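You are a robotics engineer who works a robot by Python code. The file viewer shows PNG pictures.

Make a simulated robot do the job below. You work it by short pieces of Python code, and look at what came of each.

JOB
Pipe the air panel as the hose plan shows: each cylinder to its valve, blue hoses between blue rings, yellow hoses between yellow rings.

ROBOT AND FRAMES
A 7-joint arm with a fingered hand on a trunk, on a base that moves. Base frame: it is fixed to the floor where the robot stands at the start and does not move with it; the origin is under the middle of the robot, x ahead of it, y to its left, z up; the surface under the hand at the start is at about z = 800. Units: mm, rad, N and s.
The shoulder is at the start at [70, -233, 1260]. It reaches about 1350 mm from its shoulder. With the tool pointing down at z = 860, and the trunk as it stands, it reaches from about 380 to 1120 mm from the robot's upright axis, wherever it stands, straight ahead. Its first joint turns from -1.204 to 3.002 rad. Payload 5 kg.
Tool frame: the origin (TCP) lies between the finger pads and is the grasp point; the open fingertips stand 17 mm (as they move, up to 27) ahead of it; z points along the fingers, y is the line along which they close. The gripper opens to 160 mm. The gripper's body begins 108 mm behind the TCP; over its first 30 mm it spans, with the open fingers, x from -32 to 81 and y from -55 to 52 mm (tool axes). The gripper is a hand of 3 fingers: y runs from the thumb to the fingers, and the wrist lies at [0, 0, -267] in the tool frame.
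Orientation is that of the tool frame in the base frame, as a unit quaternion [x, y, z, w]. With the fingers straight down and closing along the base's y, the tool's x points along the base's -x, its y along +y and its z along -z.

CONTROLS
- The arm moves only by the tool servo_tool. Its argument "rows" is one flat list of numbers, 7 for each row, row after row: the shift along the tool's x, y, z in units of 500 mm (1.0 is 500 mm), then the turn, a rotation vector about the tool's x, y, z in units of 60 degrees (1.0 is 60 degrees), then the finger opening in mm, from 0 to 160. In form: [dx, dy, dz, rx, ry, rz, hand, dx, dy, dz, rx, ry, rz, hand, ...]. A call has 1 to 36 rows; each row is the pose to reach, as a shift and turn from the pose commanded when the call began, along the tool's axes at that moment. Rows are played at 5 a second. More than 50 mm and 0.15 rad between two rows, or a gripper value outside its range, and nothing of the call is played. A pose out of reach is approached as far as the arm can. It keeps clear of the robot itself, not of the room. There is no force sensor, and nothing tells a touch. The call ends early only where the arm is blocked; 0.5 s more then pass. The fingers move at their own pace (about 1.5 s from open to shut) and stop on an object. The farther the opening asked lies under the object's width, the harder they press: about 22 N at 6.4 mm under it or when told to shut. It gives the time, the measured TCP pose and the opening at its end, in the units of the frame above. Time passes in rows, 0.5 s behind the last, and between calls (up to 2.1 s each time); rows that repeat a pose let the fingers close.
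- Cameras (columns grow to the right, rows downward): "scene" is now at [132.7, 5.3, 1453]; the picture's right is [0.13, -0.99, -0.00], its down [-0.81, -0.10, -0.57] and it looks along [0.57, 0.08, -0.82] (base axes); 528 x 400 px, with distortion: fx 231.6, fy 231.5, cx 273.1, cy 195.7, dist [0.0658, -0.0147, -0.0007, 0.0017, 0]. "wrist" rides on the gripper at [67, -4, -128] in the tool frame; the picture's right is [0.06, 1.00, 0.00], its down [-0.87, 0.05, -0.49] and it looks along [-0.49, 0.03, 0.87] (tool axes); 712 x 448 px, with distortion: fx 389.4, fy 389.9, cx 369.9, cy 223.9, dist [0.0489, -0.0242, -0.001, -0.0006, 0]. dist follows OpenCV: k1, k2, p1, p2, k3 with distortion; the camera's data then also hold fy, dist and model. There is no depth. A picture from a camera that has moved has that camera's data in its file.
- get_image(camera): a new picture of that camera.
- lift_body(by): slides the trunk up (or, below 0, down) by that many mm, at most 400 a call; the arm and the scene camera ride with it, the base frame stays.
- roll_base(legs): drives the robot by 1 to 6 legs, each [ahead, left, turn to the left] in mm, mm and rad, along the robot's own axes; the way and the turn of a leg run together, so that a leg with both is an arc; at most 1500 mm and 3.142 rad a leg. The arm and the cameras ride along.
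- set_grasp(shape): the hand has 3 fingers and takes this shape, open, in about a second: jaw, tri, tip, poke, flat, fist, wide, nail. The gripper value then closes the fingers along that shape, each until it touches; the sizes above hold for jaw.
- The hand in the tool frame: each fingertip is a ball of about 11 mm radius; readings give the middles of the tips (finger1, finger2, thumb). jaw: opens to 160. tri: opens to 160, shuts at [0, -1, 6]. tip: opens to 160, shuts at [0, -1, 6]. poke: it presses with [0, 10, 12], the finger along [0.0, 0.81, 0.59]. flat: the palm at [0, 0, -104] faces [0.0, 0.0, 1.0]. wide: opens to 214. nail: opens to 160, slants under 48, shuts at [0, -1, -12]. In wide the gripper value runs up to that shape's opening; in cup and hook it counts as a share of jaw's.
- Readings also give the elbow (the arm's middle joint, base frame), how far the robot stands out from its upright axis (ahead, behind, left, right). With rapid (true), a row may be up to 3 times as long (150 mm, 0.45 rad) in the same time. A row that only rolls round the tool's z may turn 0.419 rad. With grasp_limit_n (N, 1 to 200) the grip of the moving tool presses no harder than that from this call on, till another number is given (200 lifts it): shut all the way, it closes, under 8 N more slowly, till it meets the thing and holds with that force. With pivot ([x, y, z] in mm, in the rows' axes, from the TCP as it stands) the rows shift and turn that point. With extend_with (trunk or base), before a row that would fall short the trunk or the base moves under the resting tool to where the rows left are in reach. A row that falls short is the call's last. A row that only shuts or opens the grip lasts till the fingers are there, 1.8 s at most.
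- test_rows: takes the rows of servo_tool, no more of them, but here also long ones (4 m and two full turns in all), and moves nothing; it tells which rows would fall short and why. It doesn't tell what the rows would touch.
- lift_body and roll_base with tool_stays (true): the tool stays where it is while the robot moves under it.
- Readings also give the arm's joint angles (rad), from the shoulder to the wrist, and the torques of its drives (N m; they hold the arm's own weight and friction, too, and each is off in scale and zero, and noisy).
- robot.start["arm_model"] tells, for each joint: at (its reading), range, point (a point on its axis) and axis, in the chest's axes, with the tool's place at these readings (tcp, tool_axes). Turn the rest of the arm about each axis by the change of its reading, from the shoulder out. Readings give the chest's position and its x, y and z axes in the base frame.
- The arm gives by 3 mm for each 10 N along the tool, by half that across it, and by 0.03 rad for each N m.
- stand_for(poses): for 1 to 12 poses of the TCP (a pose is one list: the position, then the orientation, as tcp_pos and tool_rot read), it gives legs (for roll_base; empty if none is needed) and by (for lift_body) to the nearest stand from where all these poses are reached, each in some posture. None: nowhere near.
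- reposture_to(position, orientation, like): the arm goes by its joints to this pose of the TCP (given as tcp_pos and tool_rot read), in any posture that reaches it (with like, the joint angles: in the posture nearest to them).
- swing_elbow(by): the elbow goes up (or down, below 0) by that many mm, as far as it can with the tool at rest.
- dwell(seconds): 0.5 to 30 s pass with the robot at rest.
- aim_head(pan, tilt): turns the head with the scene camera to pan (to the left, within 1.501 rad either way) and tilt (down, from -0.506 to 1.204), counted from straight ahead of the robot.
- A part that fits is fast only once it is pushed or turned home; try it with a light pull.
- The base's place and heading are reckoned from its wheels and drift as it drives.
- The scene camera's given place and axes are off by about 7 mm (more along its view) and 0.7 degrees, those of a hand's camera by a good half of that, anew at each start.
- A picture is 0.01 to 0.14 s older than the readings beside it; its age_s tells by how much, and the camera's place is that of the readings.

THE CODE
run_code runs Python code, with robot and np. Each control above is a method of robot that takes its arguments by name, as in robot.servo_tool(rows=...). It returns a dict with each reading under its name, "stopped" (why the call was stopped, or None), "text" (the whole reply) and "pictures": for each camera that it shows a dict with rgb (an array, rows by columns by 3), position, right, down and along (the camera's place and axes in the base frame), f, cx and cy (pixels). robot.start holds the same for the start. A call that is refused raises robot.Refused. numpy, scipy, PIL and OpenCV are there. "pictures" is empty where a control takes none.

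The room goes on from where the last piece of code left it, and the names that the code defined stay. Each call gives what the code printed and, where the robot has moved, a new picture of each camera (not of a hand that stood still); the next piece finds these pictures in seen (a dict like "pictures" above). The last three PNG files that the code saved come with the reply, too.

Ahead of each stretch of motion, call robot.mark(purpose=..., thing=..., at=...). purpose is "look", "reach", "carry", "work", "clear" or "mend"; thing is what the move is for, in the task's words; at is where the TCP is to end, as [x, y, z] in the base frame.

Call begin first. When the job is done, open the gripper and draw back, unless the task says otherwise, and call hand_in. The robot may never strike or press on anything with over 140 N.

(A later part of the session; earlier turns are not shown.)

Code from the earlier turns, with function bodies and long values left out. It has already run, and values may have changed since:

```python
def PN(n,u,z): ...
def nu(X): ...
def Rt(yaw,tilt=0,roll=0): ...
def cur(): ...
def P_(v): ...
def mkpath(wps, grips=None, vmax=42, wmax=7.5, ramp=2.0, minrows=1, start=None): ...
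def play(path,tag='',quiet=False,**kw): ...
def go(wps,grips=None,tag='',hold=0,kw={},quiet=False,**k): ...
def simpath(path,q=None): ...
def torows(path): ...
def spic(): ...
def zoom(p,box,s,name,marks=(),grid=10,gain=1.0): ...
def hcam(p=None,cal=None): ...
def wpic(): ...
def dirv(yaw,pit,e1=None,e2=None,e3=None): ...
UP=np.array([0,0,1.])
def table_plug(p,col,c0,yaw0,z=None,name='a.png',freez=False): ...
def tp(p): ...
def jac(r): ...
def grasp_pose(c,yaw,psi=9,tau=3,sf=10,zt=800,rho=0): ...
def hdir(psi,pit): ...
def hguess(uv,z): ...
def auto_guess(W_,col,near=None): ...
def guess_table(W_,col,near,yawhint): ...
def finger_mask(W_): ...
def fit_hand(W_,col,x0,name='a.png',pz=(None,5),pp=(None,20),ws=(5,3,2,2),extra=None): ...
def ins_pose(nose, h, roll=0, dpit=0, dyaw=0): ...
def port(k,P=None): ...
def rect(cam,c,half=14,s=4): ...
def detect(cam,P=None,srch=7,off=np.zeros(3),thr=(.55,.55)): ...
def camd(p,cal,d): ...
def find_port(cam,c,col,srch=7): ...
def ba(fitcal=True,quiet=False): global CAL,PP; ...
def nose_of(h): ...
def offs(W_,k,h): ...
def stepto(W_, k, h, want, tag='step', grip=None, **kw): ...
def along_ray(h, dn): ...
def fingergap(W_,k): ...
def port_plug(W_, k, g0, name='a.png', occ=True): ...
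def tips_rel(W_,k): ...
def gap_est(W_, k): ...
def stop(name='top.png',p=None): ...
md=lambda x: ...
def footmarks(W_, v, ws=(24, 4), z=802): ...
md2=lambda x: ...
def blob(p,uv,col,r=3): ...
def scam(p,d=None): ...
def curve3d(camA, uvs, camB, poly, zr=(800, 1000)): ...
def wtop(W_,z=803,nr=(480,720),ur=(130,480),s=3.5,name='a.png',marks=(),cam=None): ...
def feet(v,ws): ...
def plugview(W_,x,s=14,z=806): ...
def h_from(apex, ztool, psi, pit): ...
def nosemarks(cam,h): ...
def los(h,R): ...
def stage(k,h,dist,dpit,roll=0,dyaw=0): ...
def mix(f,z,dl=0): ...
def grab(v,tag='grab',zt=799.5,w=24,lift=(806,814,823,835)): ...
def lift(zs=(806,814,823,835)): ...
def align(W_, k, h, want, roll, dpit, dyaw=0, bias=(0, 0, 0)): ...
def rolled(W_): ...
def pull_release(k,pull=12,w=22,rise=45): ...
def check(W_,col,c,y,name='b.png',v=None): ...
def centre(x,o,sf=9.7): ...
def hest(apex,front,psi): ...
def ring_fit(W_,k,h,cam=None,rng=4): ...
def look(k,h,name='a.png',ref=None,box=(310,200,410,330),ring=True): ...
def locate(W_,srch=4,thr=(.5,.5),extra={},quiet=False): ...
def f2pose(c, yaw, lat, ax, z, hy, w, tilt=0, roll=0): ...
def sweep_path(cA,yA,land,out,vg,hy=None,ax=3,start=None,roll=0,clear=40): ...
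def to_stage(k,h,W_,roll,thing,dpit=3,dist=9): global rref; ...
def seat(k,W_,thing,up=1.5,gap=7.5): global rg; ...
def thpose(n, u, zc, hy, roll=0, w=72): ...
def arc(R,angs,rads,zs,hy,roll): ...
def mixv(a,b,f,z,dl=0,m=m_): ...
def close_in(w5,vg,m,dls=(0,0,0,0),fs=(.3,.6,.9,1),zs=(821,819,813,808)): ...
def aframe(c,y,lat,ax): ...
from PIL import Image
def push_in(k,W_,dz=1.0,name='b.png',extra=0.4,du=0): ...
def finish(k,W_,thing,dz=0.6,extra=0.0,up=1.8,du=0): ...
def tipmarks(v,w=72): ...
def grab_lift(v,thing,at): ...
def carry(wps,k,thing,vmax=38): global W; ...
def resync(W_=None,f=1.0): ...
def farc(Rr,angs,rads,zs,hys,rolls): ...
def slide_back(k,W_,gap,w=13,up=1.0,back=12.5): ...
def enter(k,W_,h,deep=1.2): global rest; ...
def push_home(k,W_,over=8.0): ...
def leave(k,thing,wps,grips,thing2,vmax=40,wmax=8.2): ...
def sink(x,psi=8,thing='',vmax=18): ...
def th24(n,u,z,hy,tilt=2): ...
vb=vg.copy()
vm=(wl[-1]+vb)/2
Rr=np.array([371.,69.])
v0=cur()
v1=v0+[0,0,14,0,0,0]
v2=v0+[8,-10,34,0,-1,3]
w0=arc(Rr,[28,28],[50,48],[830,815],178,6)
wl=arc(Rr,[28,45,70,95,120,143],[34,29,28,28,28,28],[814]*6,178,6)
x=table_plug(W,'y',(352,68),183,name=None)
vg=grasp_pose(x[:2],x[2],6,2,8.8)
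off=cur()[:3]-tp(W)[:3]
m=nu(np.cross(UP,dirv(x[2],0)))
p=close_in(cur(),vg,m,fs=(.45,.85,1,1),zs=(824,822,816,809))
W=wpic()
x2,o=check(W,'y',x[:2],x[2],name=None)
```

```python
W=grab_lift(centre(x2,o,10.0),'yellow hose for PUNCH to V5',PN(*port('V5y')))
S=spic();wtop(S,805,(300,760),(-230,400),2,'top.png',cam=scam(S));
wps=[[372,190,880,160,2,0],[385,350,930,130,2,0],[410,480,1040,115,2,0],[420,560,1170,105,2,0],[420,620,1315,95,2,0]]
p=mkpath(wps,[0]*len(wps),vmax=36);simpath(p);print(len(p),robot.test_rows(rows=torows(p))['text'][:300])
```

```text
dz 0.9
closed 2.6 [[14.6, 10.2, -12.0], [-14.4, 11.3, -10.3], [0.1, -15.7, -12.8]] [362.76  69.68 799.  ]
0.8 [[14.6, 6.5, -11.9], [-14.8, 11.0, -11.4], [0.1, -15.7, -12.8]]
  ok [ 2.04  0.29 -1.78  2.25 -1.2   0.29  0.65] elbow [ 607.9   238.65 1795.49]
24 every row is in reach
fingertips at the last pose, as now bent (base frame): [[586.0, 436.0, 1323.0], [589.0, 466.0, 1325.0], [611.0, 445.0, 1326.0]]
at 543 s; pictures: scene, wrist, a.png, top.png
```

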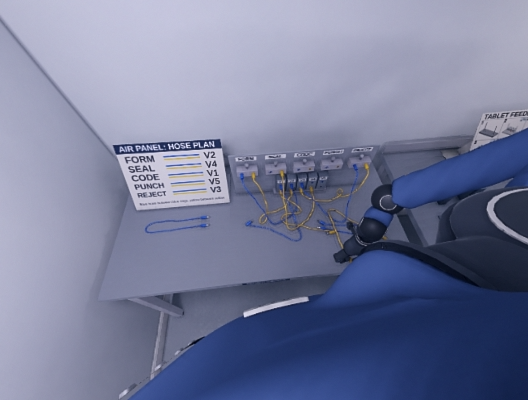

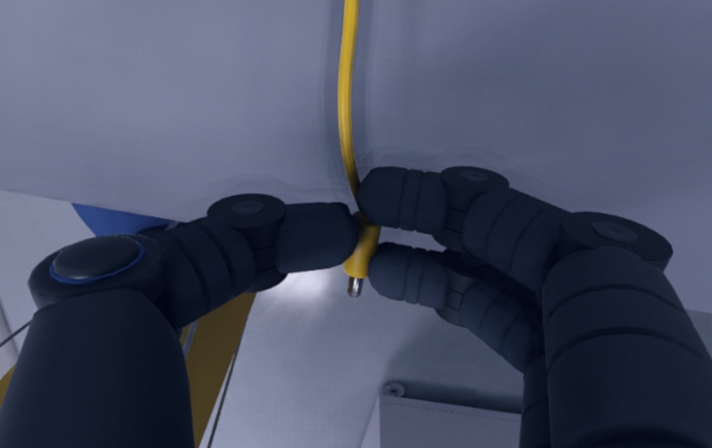

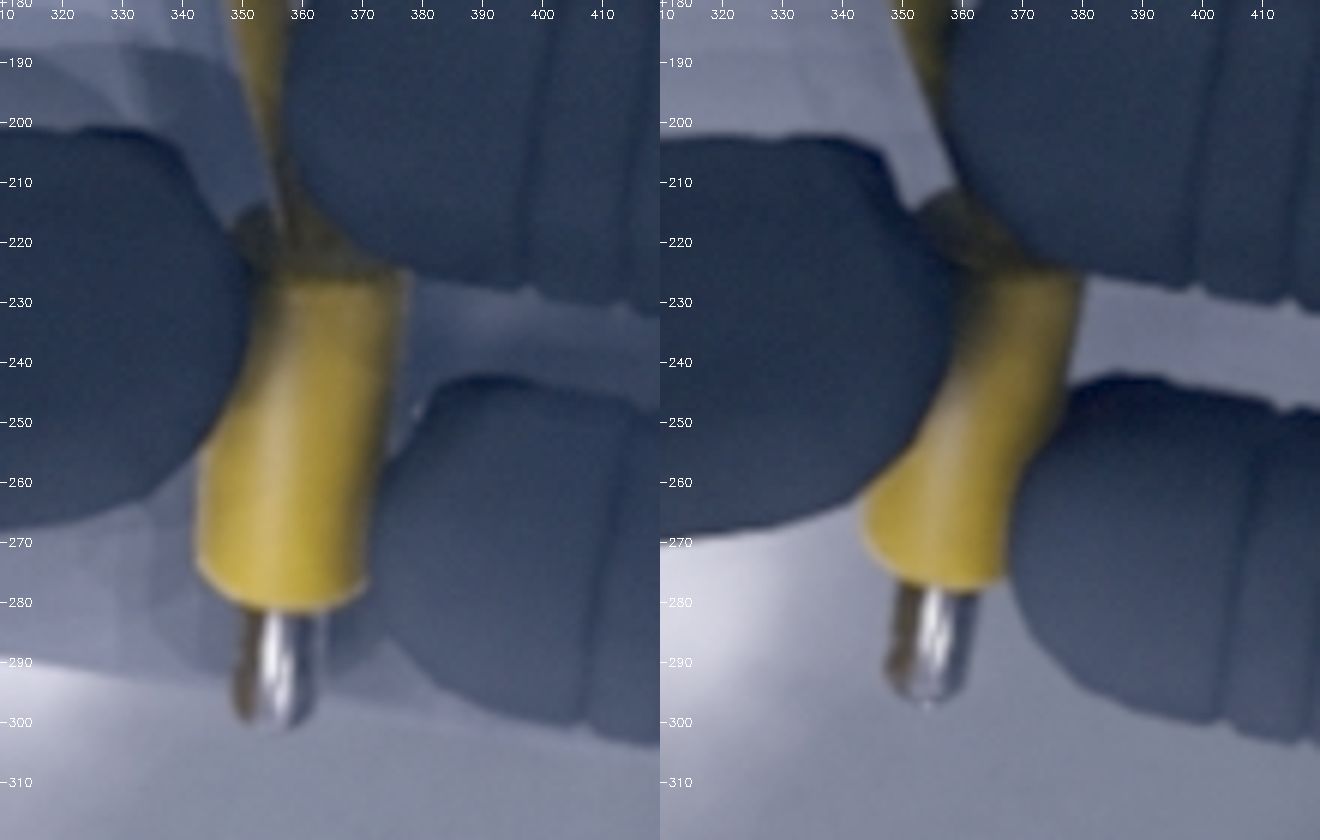

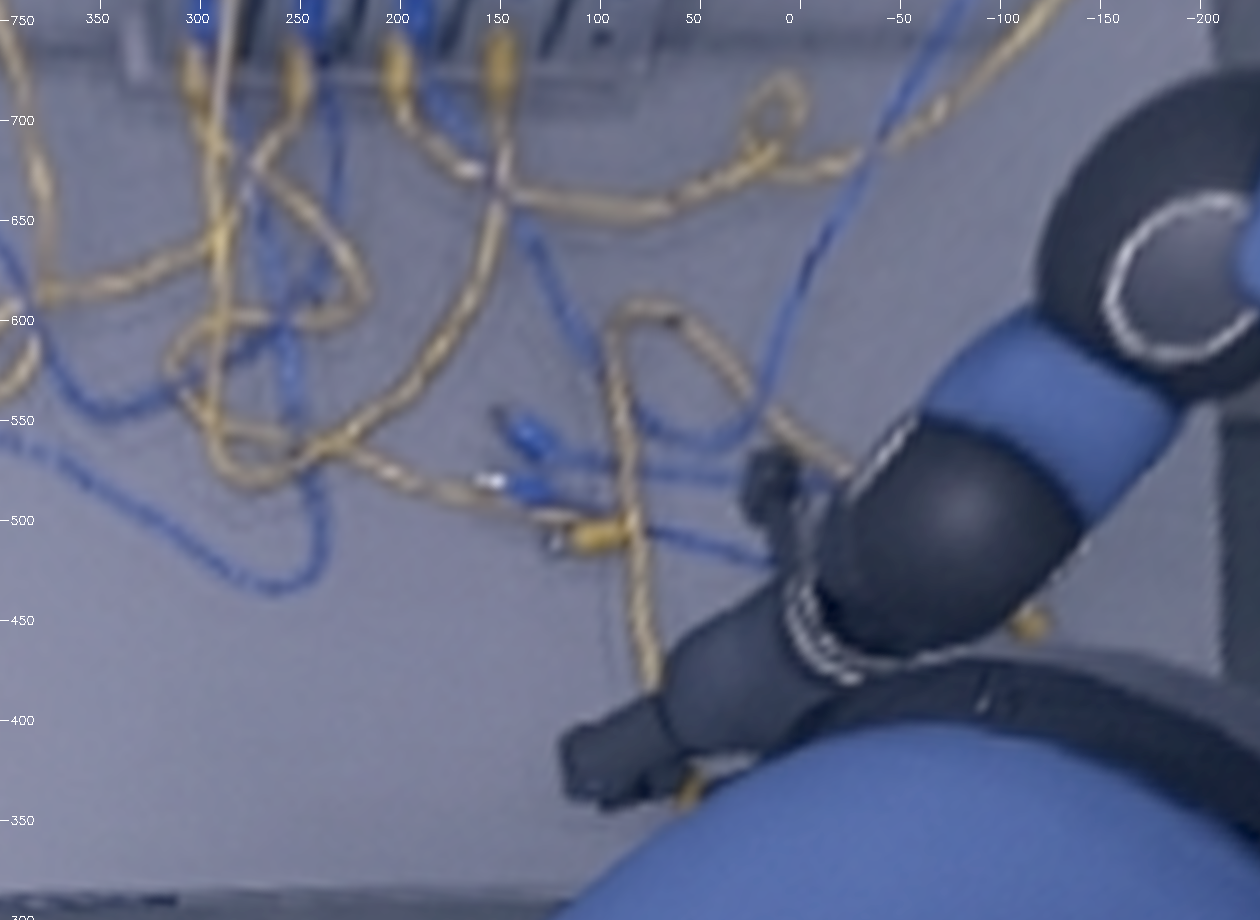

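```python
h=hest((354,297.7),278,3.5)
robot.mark(purpose='carry',thing='yellow hose for PUNCH: draw it out of the heap',at=list(PN(410,480,1040)))
r=go(wps[:3],[0]*3,'tow',vmax=32)
S=spic();wtop(S,805,(300,760),(-230,400),2,'top.png',cam=scam(S));
```

```text
t 547.6 nuz [ 408.09  478.95 1039.4 ] ytr [115.36   1.95   0.06] w 0.7 tips [[14.6, 6.5, -11.9], [-14.8, 11.0, -11.4], [0.1, -15.7, -12.8]] stopped None
   q [1.585, 0.473, -2.004, 2.379, -1.227, -0.302, 0.166] tau [37.78, 3.13, 15.23, -2.55, 0.62, 0.43, -0.46] elbow [ 662.39  159.51 1532.9 ] trunk [-942.0, -3.0]
   err nuz [-1.91 -1.05 -0.6 ] ang [ 0.36 -0.05  0.06]
at 548 s; pictures: scene, wrist, top.png
```

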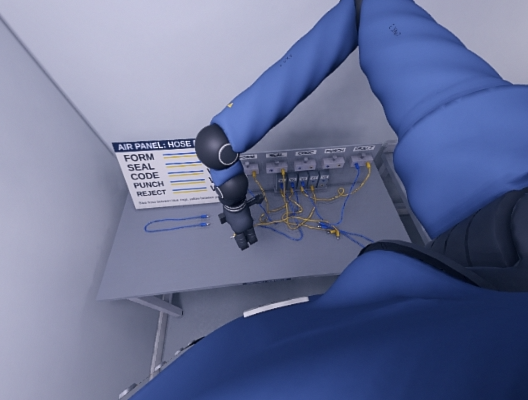

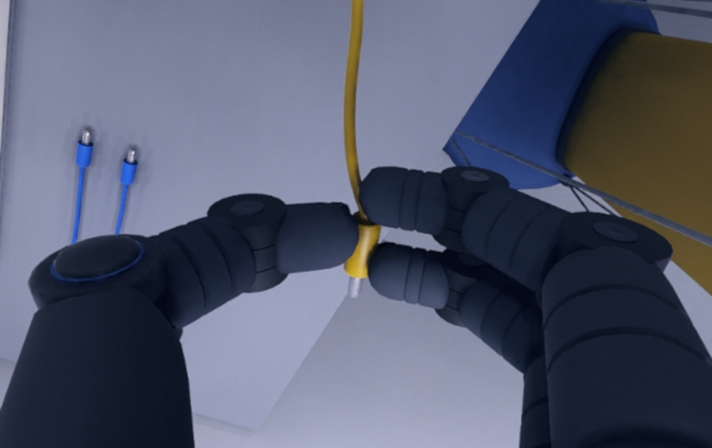

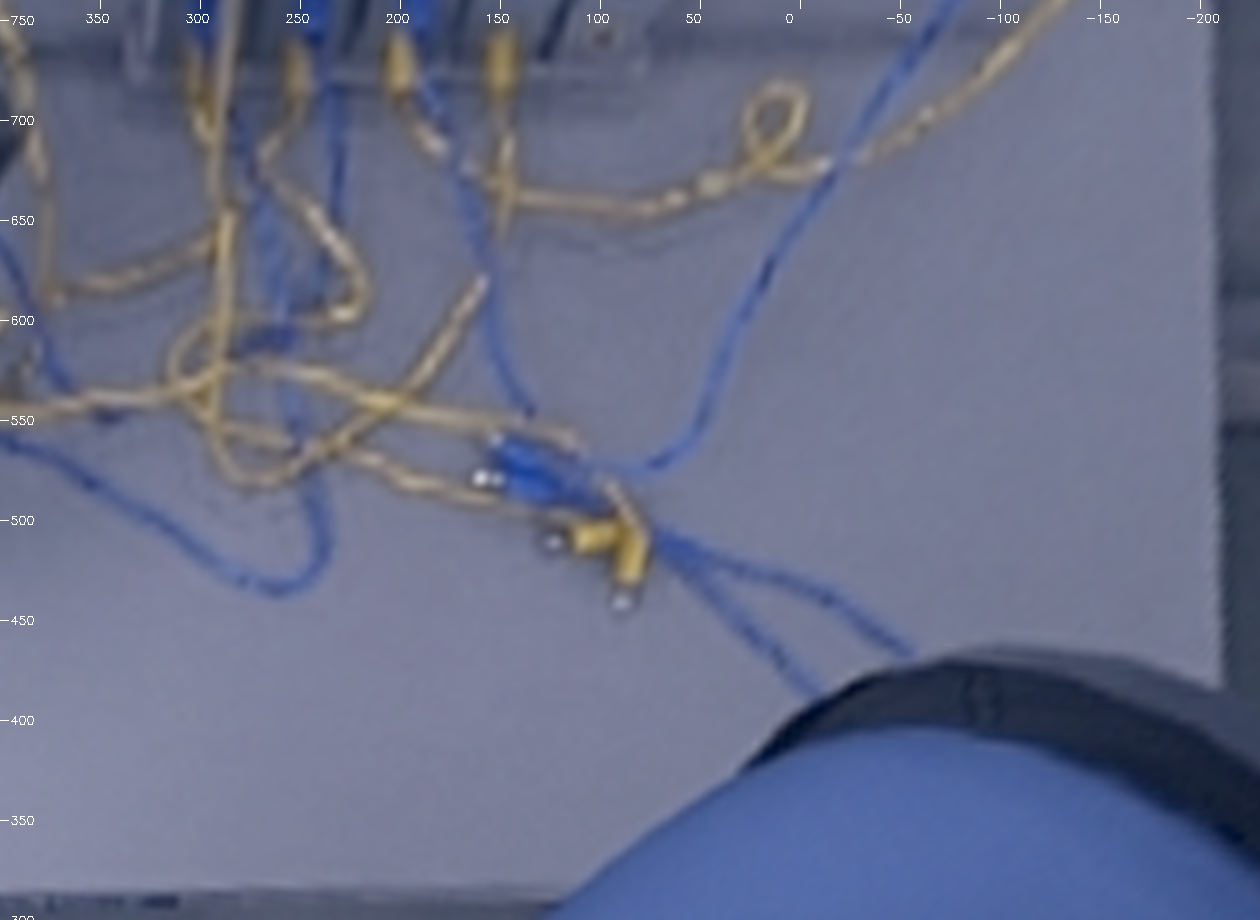

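```python
zoom(S,(300,205,375,260),16,'a.png',gain=1.3);
```

```text
at 548 s; pictures: a.png
```

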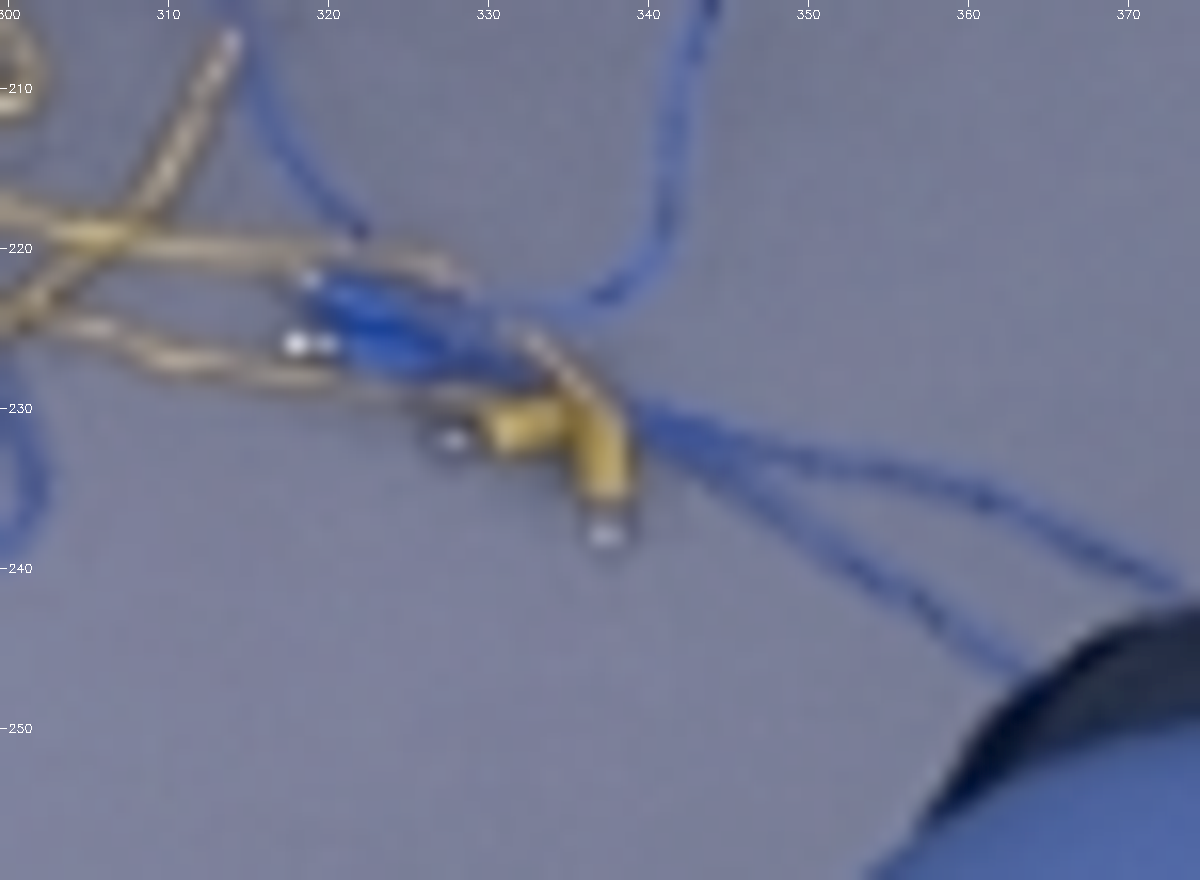

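```python
p=mkpath([[418,540,1135,107,2,0],[420,620,1315,95,2,0]],[0]*2,vmax=26);t=robot.test_rows(rows=torows(p))['text'];print(len(p),t[:100])
if t.startswith('every'):
    robot.mark(purpose='carry',thing='yellow hose for PUNCH: lift it clear of the heap',at=list(PN(420,620,1315)))
    play(p,'lift clear')
    S=spic();zoom(S,(130,130,400,300),5,'a.png',gain=1.3)
```

```text
14 every row is in reach
fingertips at the last pose, as now bent (base frame): [[586.0, 436.0, 1323.0]
t 551.6 nuz [ 418.26  619.72 1312.7 ] ytr [95.39  1.88 -0.02] w 0.4 tips [[14.6, 6.2, -11.7], [-14.8, 11.0, -11.4], [0.3, -13.7, -13.1]] stopped None
   q [2.054, 0.291, -1.756, 2.274, -1.211, 0.304, 0.67] tau [38.03, 4.96, 16.26, -11.89, 0.35, 0.5, -0.31] elbow [ 604.67  244.67 1795.3 ] trunk [-932.0, 7.0]
   err nuz [-1.74 -0.28 -2.3 ] ang [ 0.39 -0.12 -0.02]
at 552 s; pictures: scene, wrist, a.png
```

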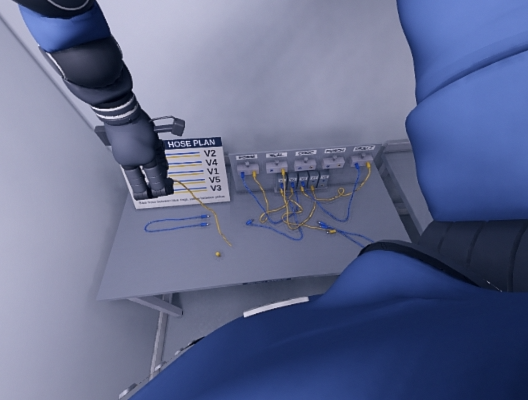

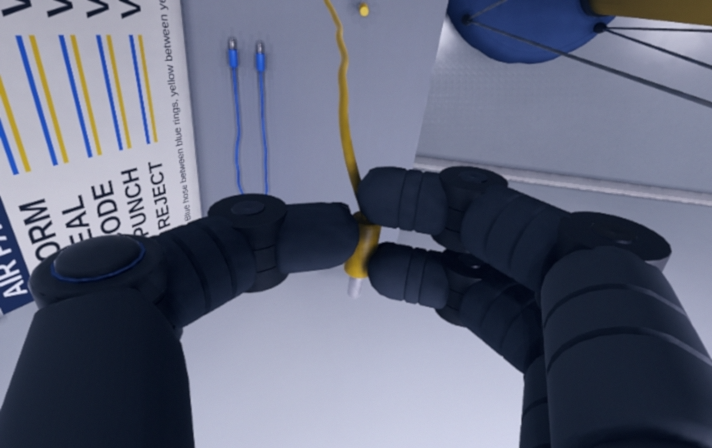

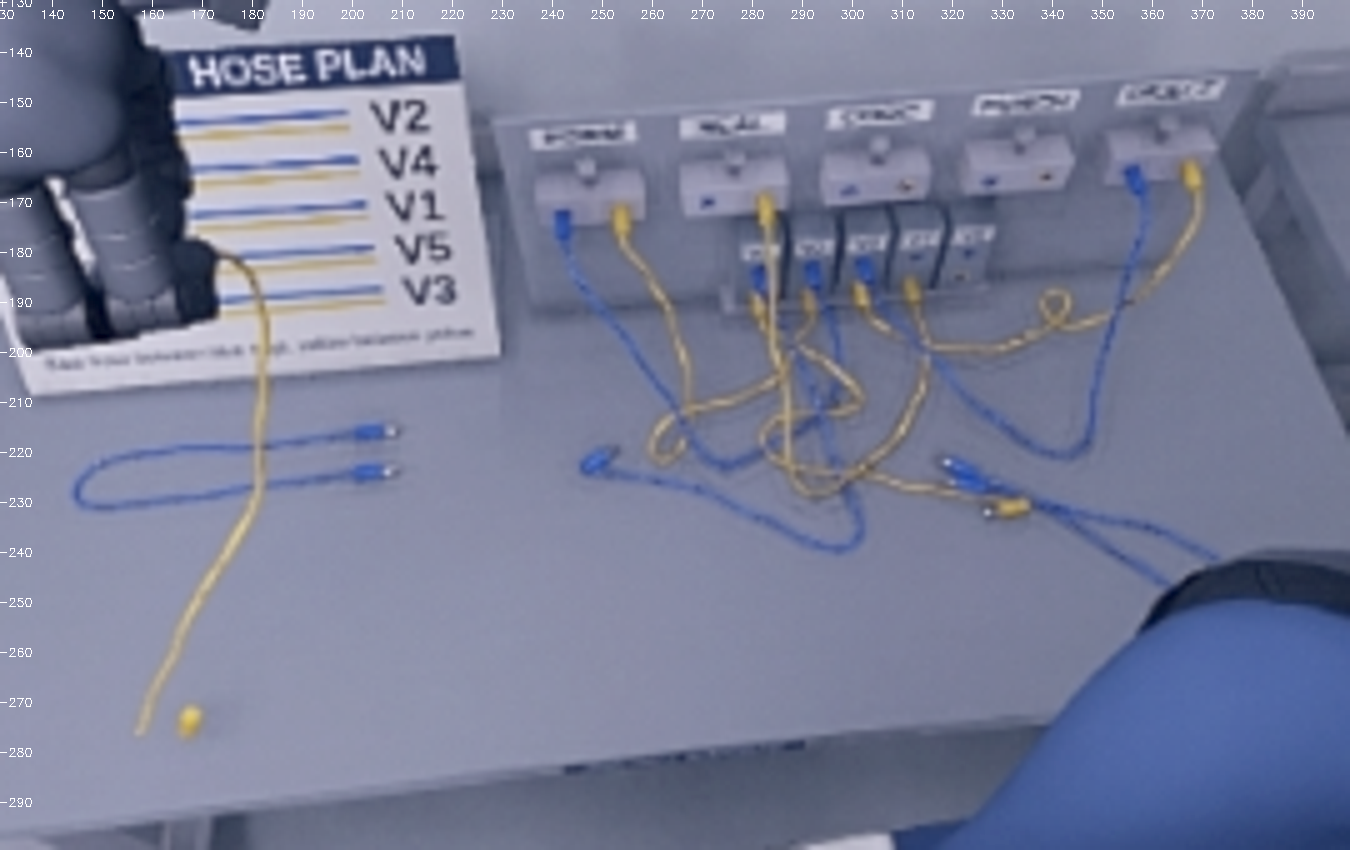

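```python
ims=[]
for i in range(3):
    S=spic();ims.append(zoom(S,(130,160,280,300),3,None,gain=1.3))
W=wpic();Image.fromarray(np.hstack(ims)).save('a.png');zoom(W,(310,200,410,330),6,'b.png',nosemarks(hcam(),h),gain=1.5);
```

```text
at 557 s; pictures: a.png, b.png
```

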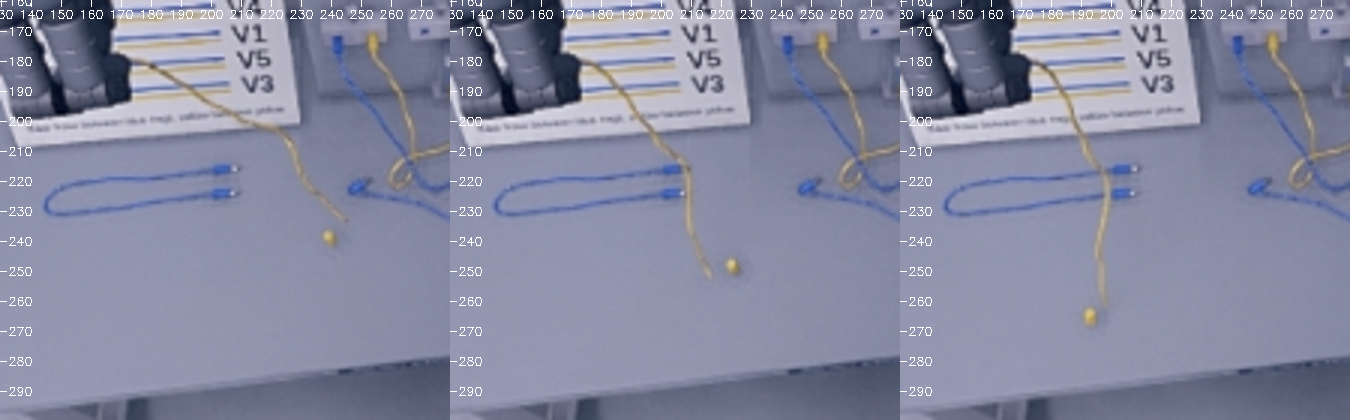

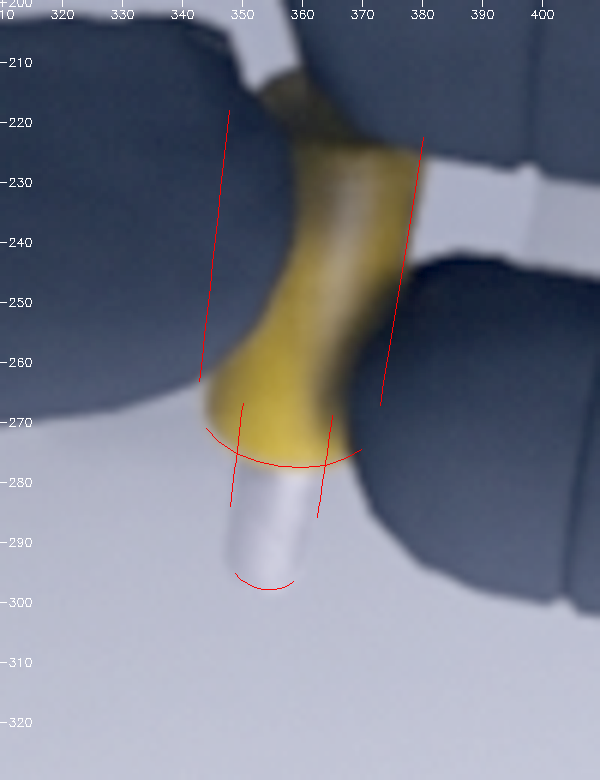

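```python
k='V5y';h=hest((353.7,297.5),278,4);vs=stage(k,h,50,3,roll=14);print(vs)
wps=[[420,585,1290,90,2,0],[455,455,1252,70,3,2],[520,325,1180,45,6,6],[595,180,1040,18,8,11],[vs[0]+3,vs[1]+2,vs[2]+60,*vs[3:]],list(vs+[0,0,6,0,0,0])]
carry(wps,k,'yellow hose for PUNCH to V5',vmax=34)
S=spic();wtop(S,804,(300,780),(-230,700),1.5,'top.png',cam=scam(S));
```

```text
[641.63 104.63 875.61   5.66   7.66  13.48]
  ok [ 1.18  1.37 -1.88  1.93 -0.68 -0.2   0.66] elbow [ 404.14 -267.26 1477.66]
25 every row is in reach
fingertips at the last pose, as now bent (base frame): [[625.0, -105.0, 893.0], [654.0, -108.0, 898.0], [634.0, -128.0, 891.0]]
t 566.1 nuz [640.87 103.62 882.1 ] ytr [ 5.83  7.61 13.41] w 0.4 tips [[14.6, 6.2, -11.7], [-14.8, 11.0, -11.4], [0.3, -13.7, -13.1]] stopped None
   q [1.403, 1.356, -2.135, 1.951, -0.634, -0.201, 0.689] tau [21.47, 7.67, 14.0, -1.97, 1.31, 0.71, -0.51] elbow [ 418.82 -260.35 1496.3 ] trunk [-932.0, 7.0]
   err nuz [-0.76 -1.01  0.49] ang [ 0.17 -0.05 -0.07]
locate ['V5b'] [ 0.39 -1.71  0.63 -0.23 -0.29 -0.31] rms 0.65
locate ['V5b'] [ 0.39 -1.71  0.63 -0.23 -0.29 -0.31] rms 0.65
nose - port [-34.01 -11.42  40.43] plug yaw,pitch 0.2 2.9
  cmd-true [-0.41  0.1  -1.23] w 0.4 [[14.6, 6.2, -11.7], [-14.8, 11.0, -11.4], [0.3, -13.7, -13.1]] F
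at 566 s; pictures: scene, wrist, a.png, top.png
```

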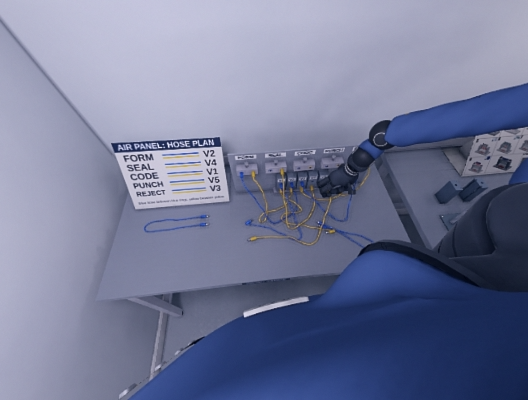

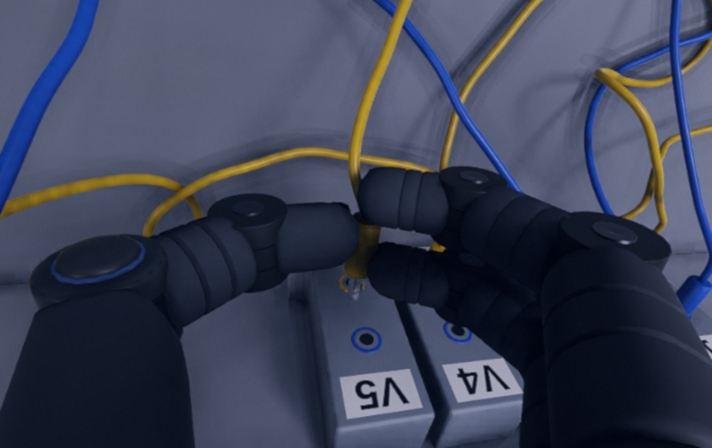

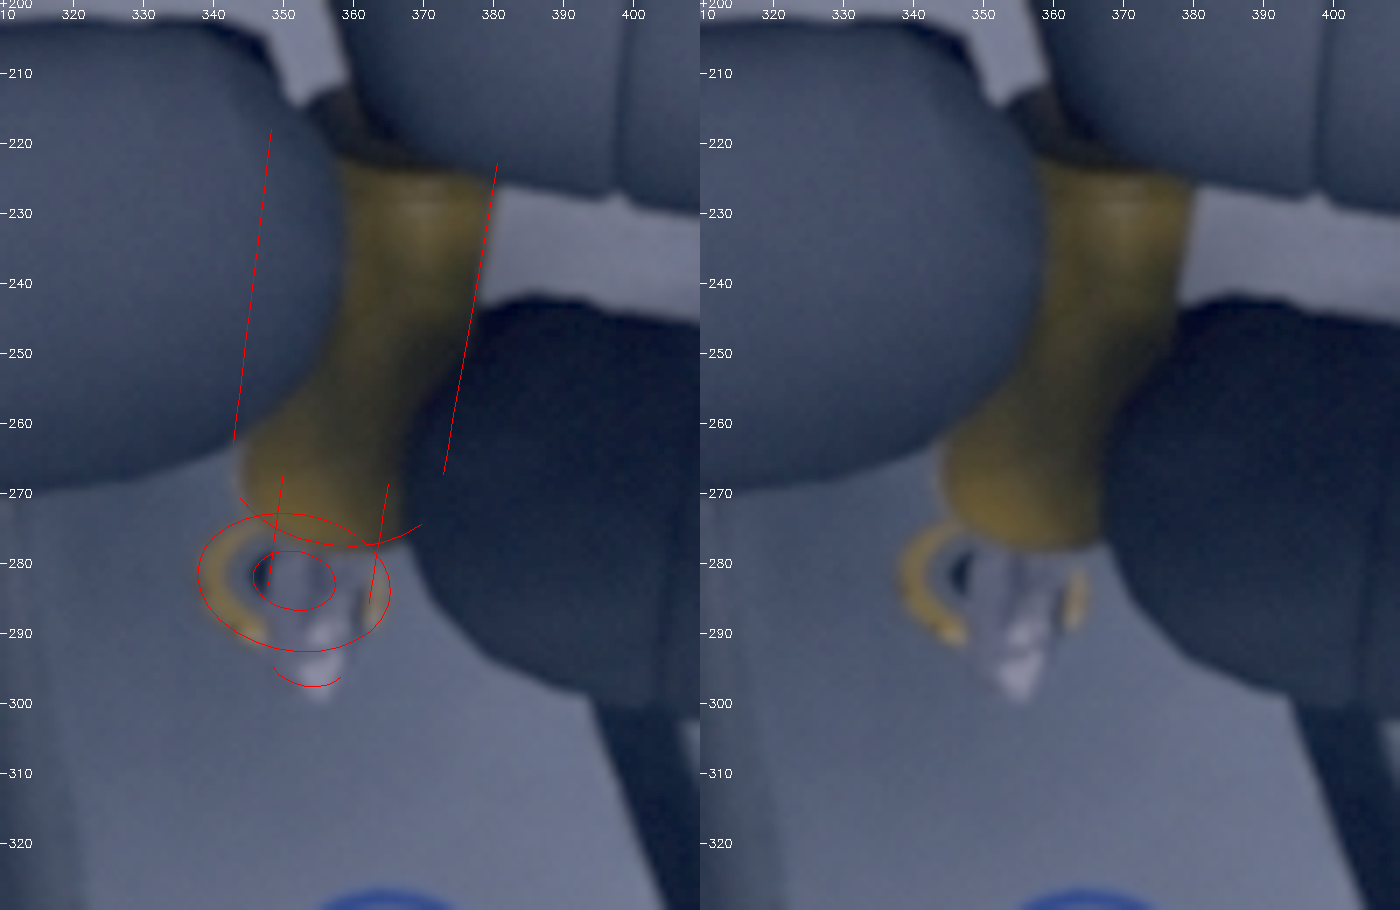

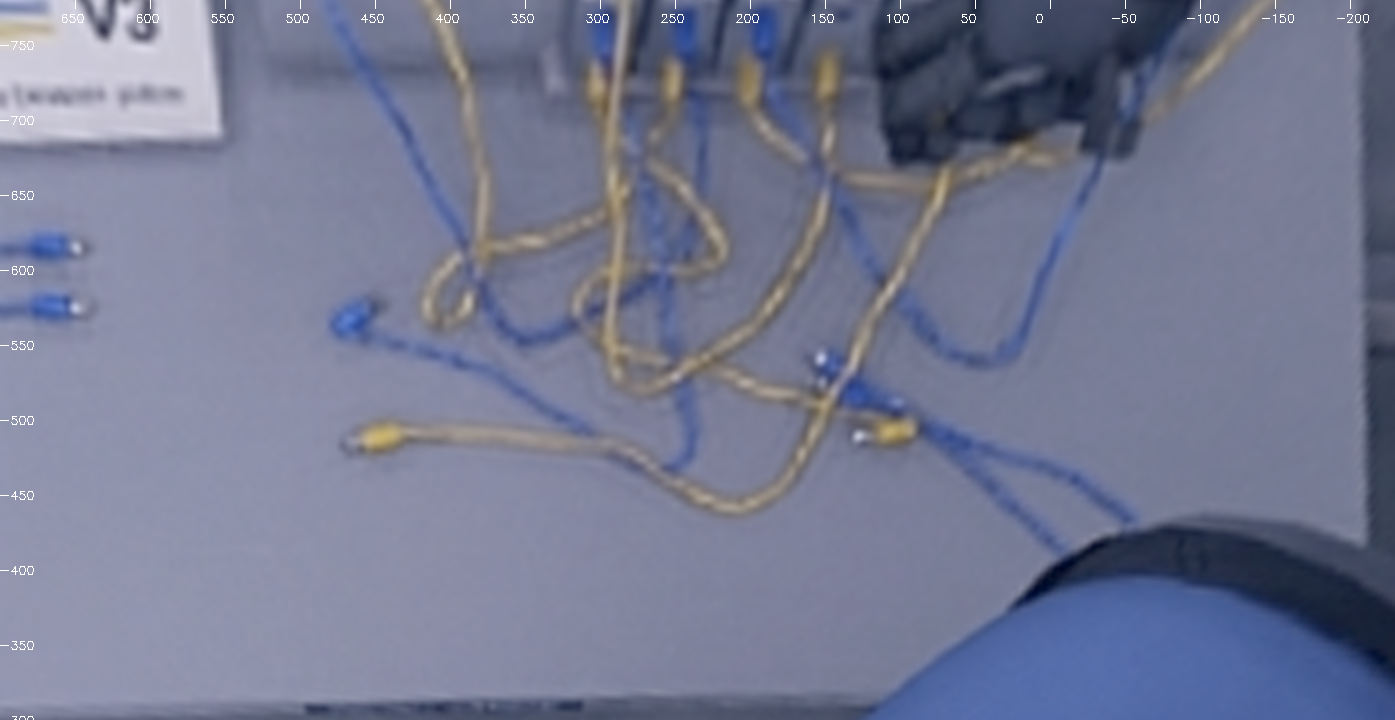

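```python
h=hest((354.3,299.2),278.6,3.7)
W=to_stage(k,h,W,14,'yellow hose for PUNCH to V5',dpit=3)
```

```text
locate ['V5b'] [ 0.21  0.02  0.33  0.   -0.13  0.01] rms 0.13
locate ['V5b'] [ 0.21  0.02  0.33  0.   -0.13  0.01] rms 0.13
  ring shift [0.2 0. ] score 52.4 n 48
nose - port [-5.12 -1.44  6.43] plug yaw,pitch 0.2 3.0
  cmd-true [-1.02 -0.16 -0.97] w 0.3 [[14.6, 6.2, -11.7], [-14.8, 11.0, -11.4], [0.3, -13.7, -13.1]] F
at 568 s; pictures: scene, wrist, a.png
```

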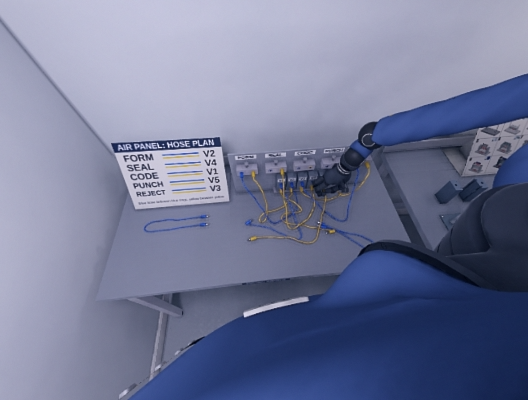

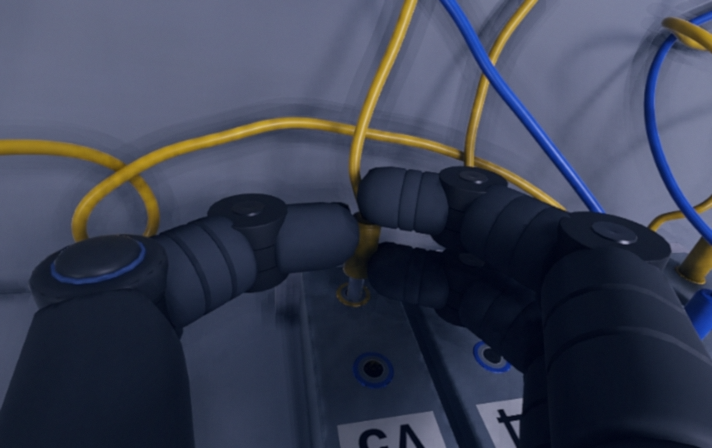

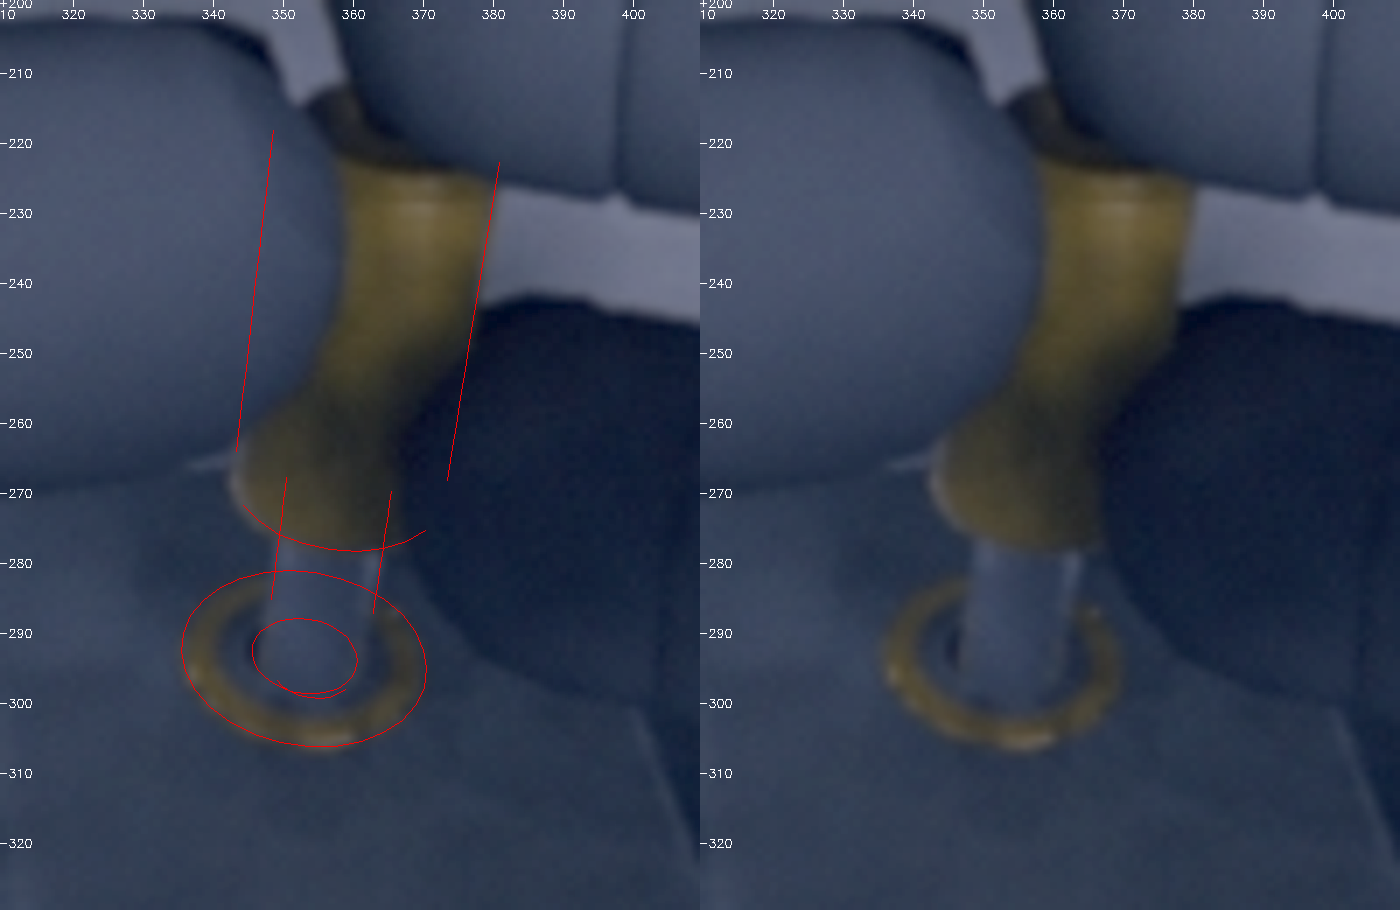

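```python
h=hest((354.0,299.3),278.6,3.9)
W=enter(k,W,h,deep=0.6)
```

```text
locate ['V5b'] [-0.1   0.1  -0.16  0.02  0.06  0.03] rms 0.08
locate ['V5b'] [-0.1   0.1  -0.16  0.02  0.06  0.03] rms 0.08
  ring shift [-0.2 -0.4] score 56.1 n 55
nose - port [ 0.46 -0.31 -1.51] plug yaw,pitch -0.2 3.1
  cmd-true [-0.07  0.24  0.14] w 0.3 [[14.6, 6.2, -11.7], [-14.8, 11.0, -11.4], [0.3, -13.7, -13.1]] F [  3.24   3.36 -10.29]
  tips to face [39.0, 10.3, 22.1]
at 569 s; pictures: scene, wrist, a.png
```

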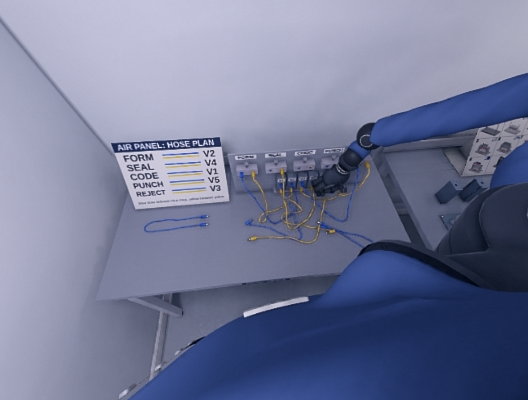

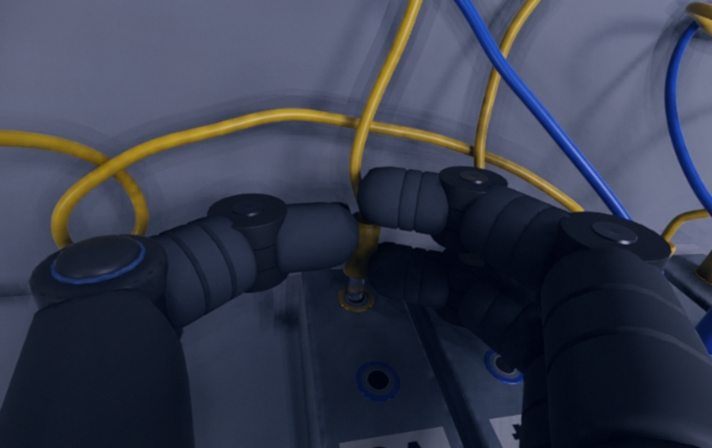

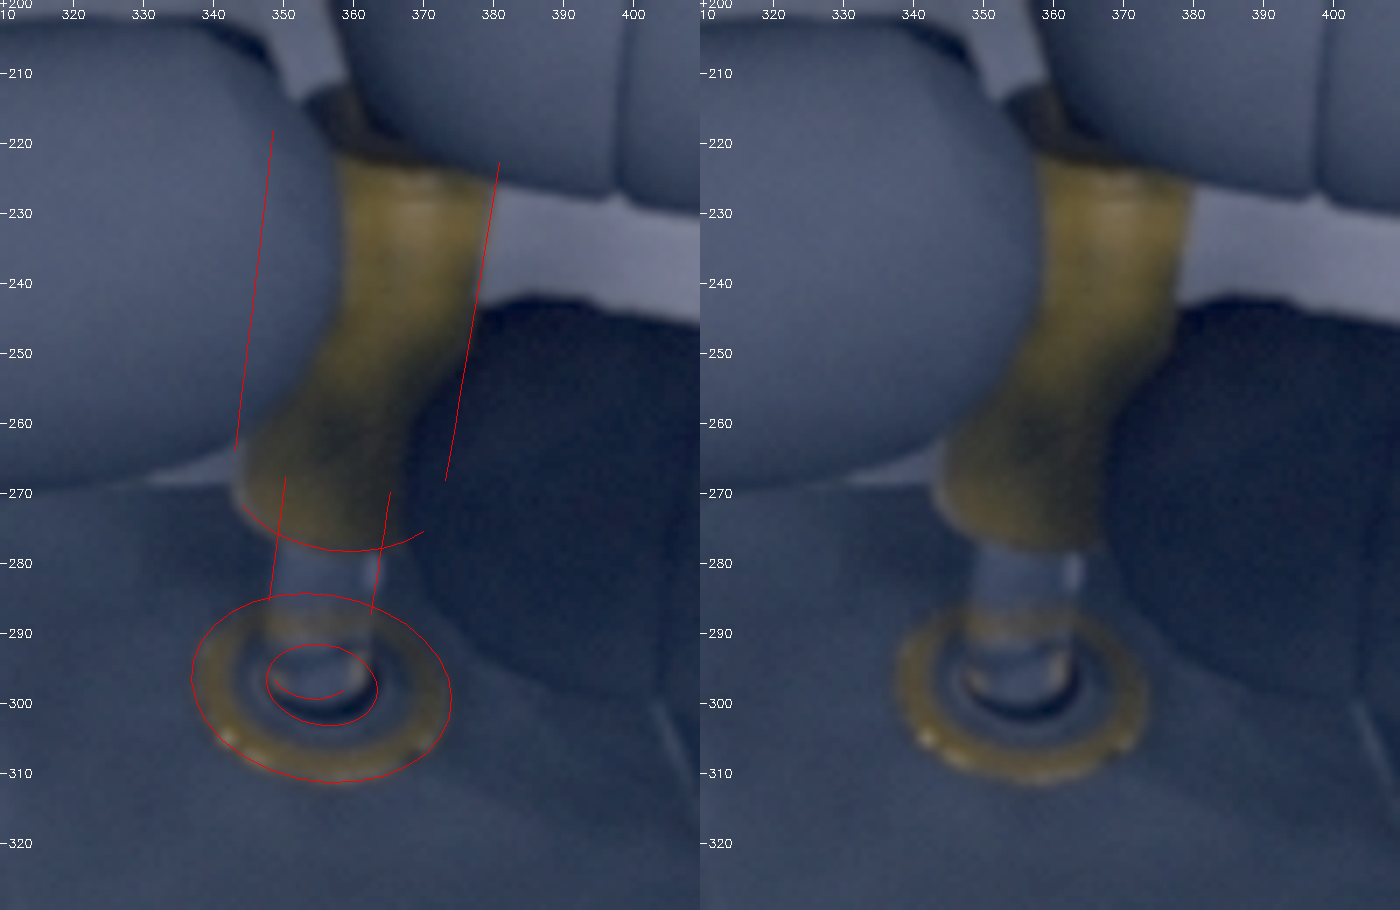

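```python
rest=np.array([-1,0,-1.])
W=finish(k,W,'yellow hose for PUNCH at V5',dz=1.5,extra=-0.3,du=0.7)
```

```text
tips rel port [[-49.1, 4.0, 2.4], [-20.4, 10.8, 6.1], [-33.2, -14.6, 0.6]]
push in 11.4
locate ['V5b'] [ 0.46 -0.25  0.78 -0.04 -0.23 -0.06] rms 0.32
locate ['V5b'] [ 0.46 -0.25  0.78 -0.04 -0.23 -0.06] rms 0.32
  ring shift [0.2 0.2] score 42.2 n 21
nose - port [9.01 1.06 1.08] plug yaw,pitch -0.2 3.2
  cmd-true [ 2.74 -0.84 -0.98] w 0.3 [[15.1, 5.0, -12.5], [-15.4, 11.3, -10.9], [0.3, -13.7, -13.1]] F [-6.66 -0.64 -3.25]
gap -1.4
  tips rel port [[-41.0, 4.1, 5.4], [-11.2, 12.6, 8.4], [-24.7, -13.2, 3.2]]
  tips rel port [[-41.0, 4.1, 5.4], [-11.2, 12.6, 8.4], [-24.7, -13.2, 3.2]]
hole px [353.8 277.6] sleeve front 274
  tips rel port [[-41.0, 4.1, 5.4], [-11.2, 12.6, 8.4], [-24.7, -13.2, 3.2]]
slide -22.7 -2.1 -5.2 yaw 0.0 spring 3.7
locate ['V4b', 'V5b'] [ 0.59  0.98  1.15  0.15 -0.32  0.17] rms 0.44
nose - port [-10.2    0.    -4.38] plug yaw,pitch -0.2 3.2
  cmd-true [-0.72 -0.53 -1.04] w 12.8 [[14.7, 16.7, -12.3], [-15.9, 17.0, -10.7], [-0.1, -19.2, -12.7]] F [ 2.22  2.59 -3.81]
V5y gap [ 7.17 -1.46 -5.25  0.05 -0.84] rms 0.93 n 32
  tips rel port [[-60.9, 14.4, 2.5], [-30.4, 17.2, 4.1], [-42.9, -19.5, -3.8]]
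  tips rel port [[-60.9, 14.4, 2.5], [-30.4, 17.2, 4.1], [-42.9, -19.5, -3.8]]
push 16.5
locate ['V5b'] [ 0.21 -0.32  0.39 -0.05 -0.13 -0.08] rms 0.2
locate ['V5b'] [ 0.21 -0.32  0.39 -0.05 -0.13 -0.08] rms 0.2
nose - port [ 2.06  0.64 -5.08] plug yaw,pitch -0.0 3.2
  cmd-true [ 3.56 -1.15 -0.03] w 0.2 [[15.0, 6.7, -10.7], [-15.3, 13.0, -12.0], [0.5, -9.3, -12.8]] F [-14.14   2.07  -0.36]
-1.5
  tips rel port [[-47.9, 5.5, -2.1], [-18.5, 13.5, 3.6], [-32.2, -9.4, -2.3]]
at 575 s; pictures: scene, wrist, c.png, b.png, a.png
```

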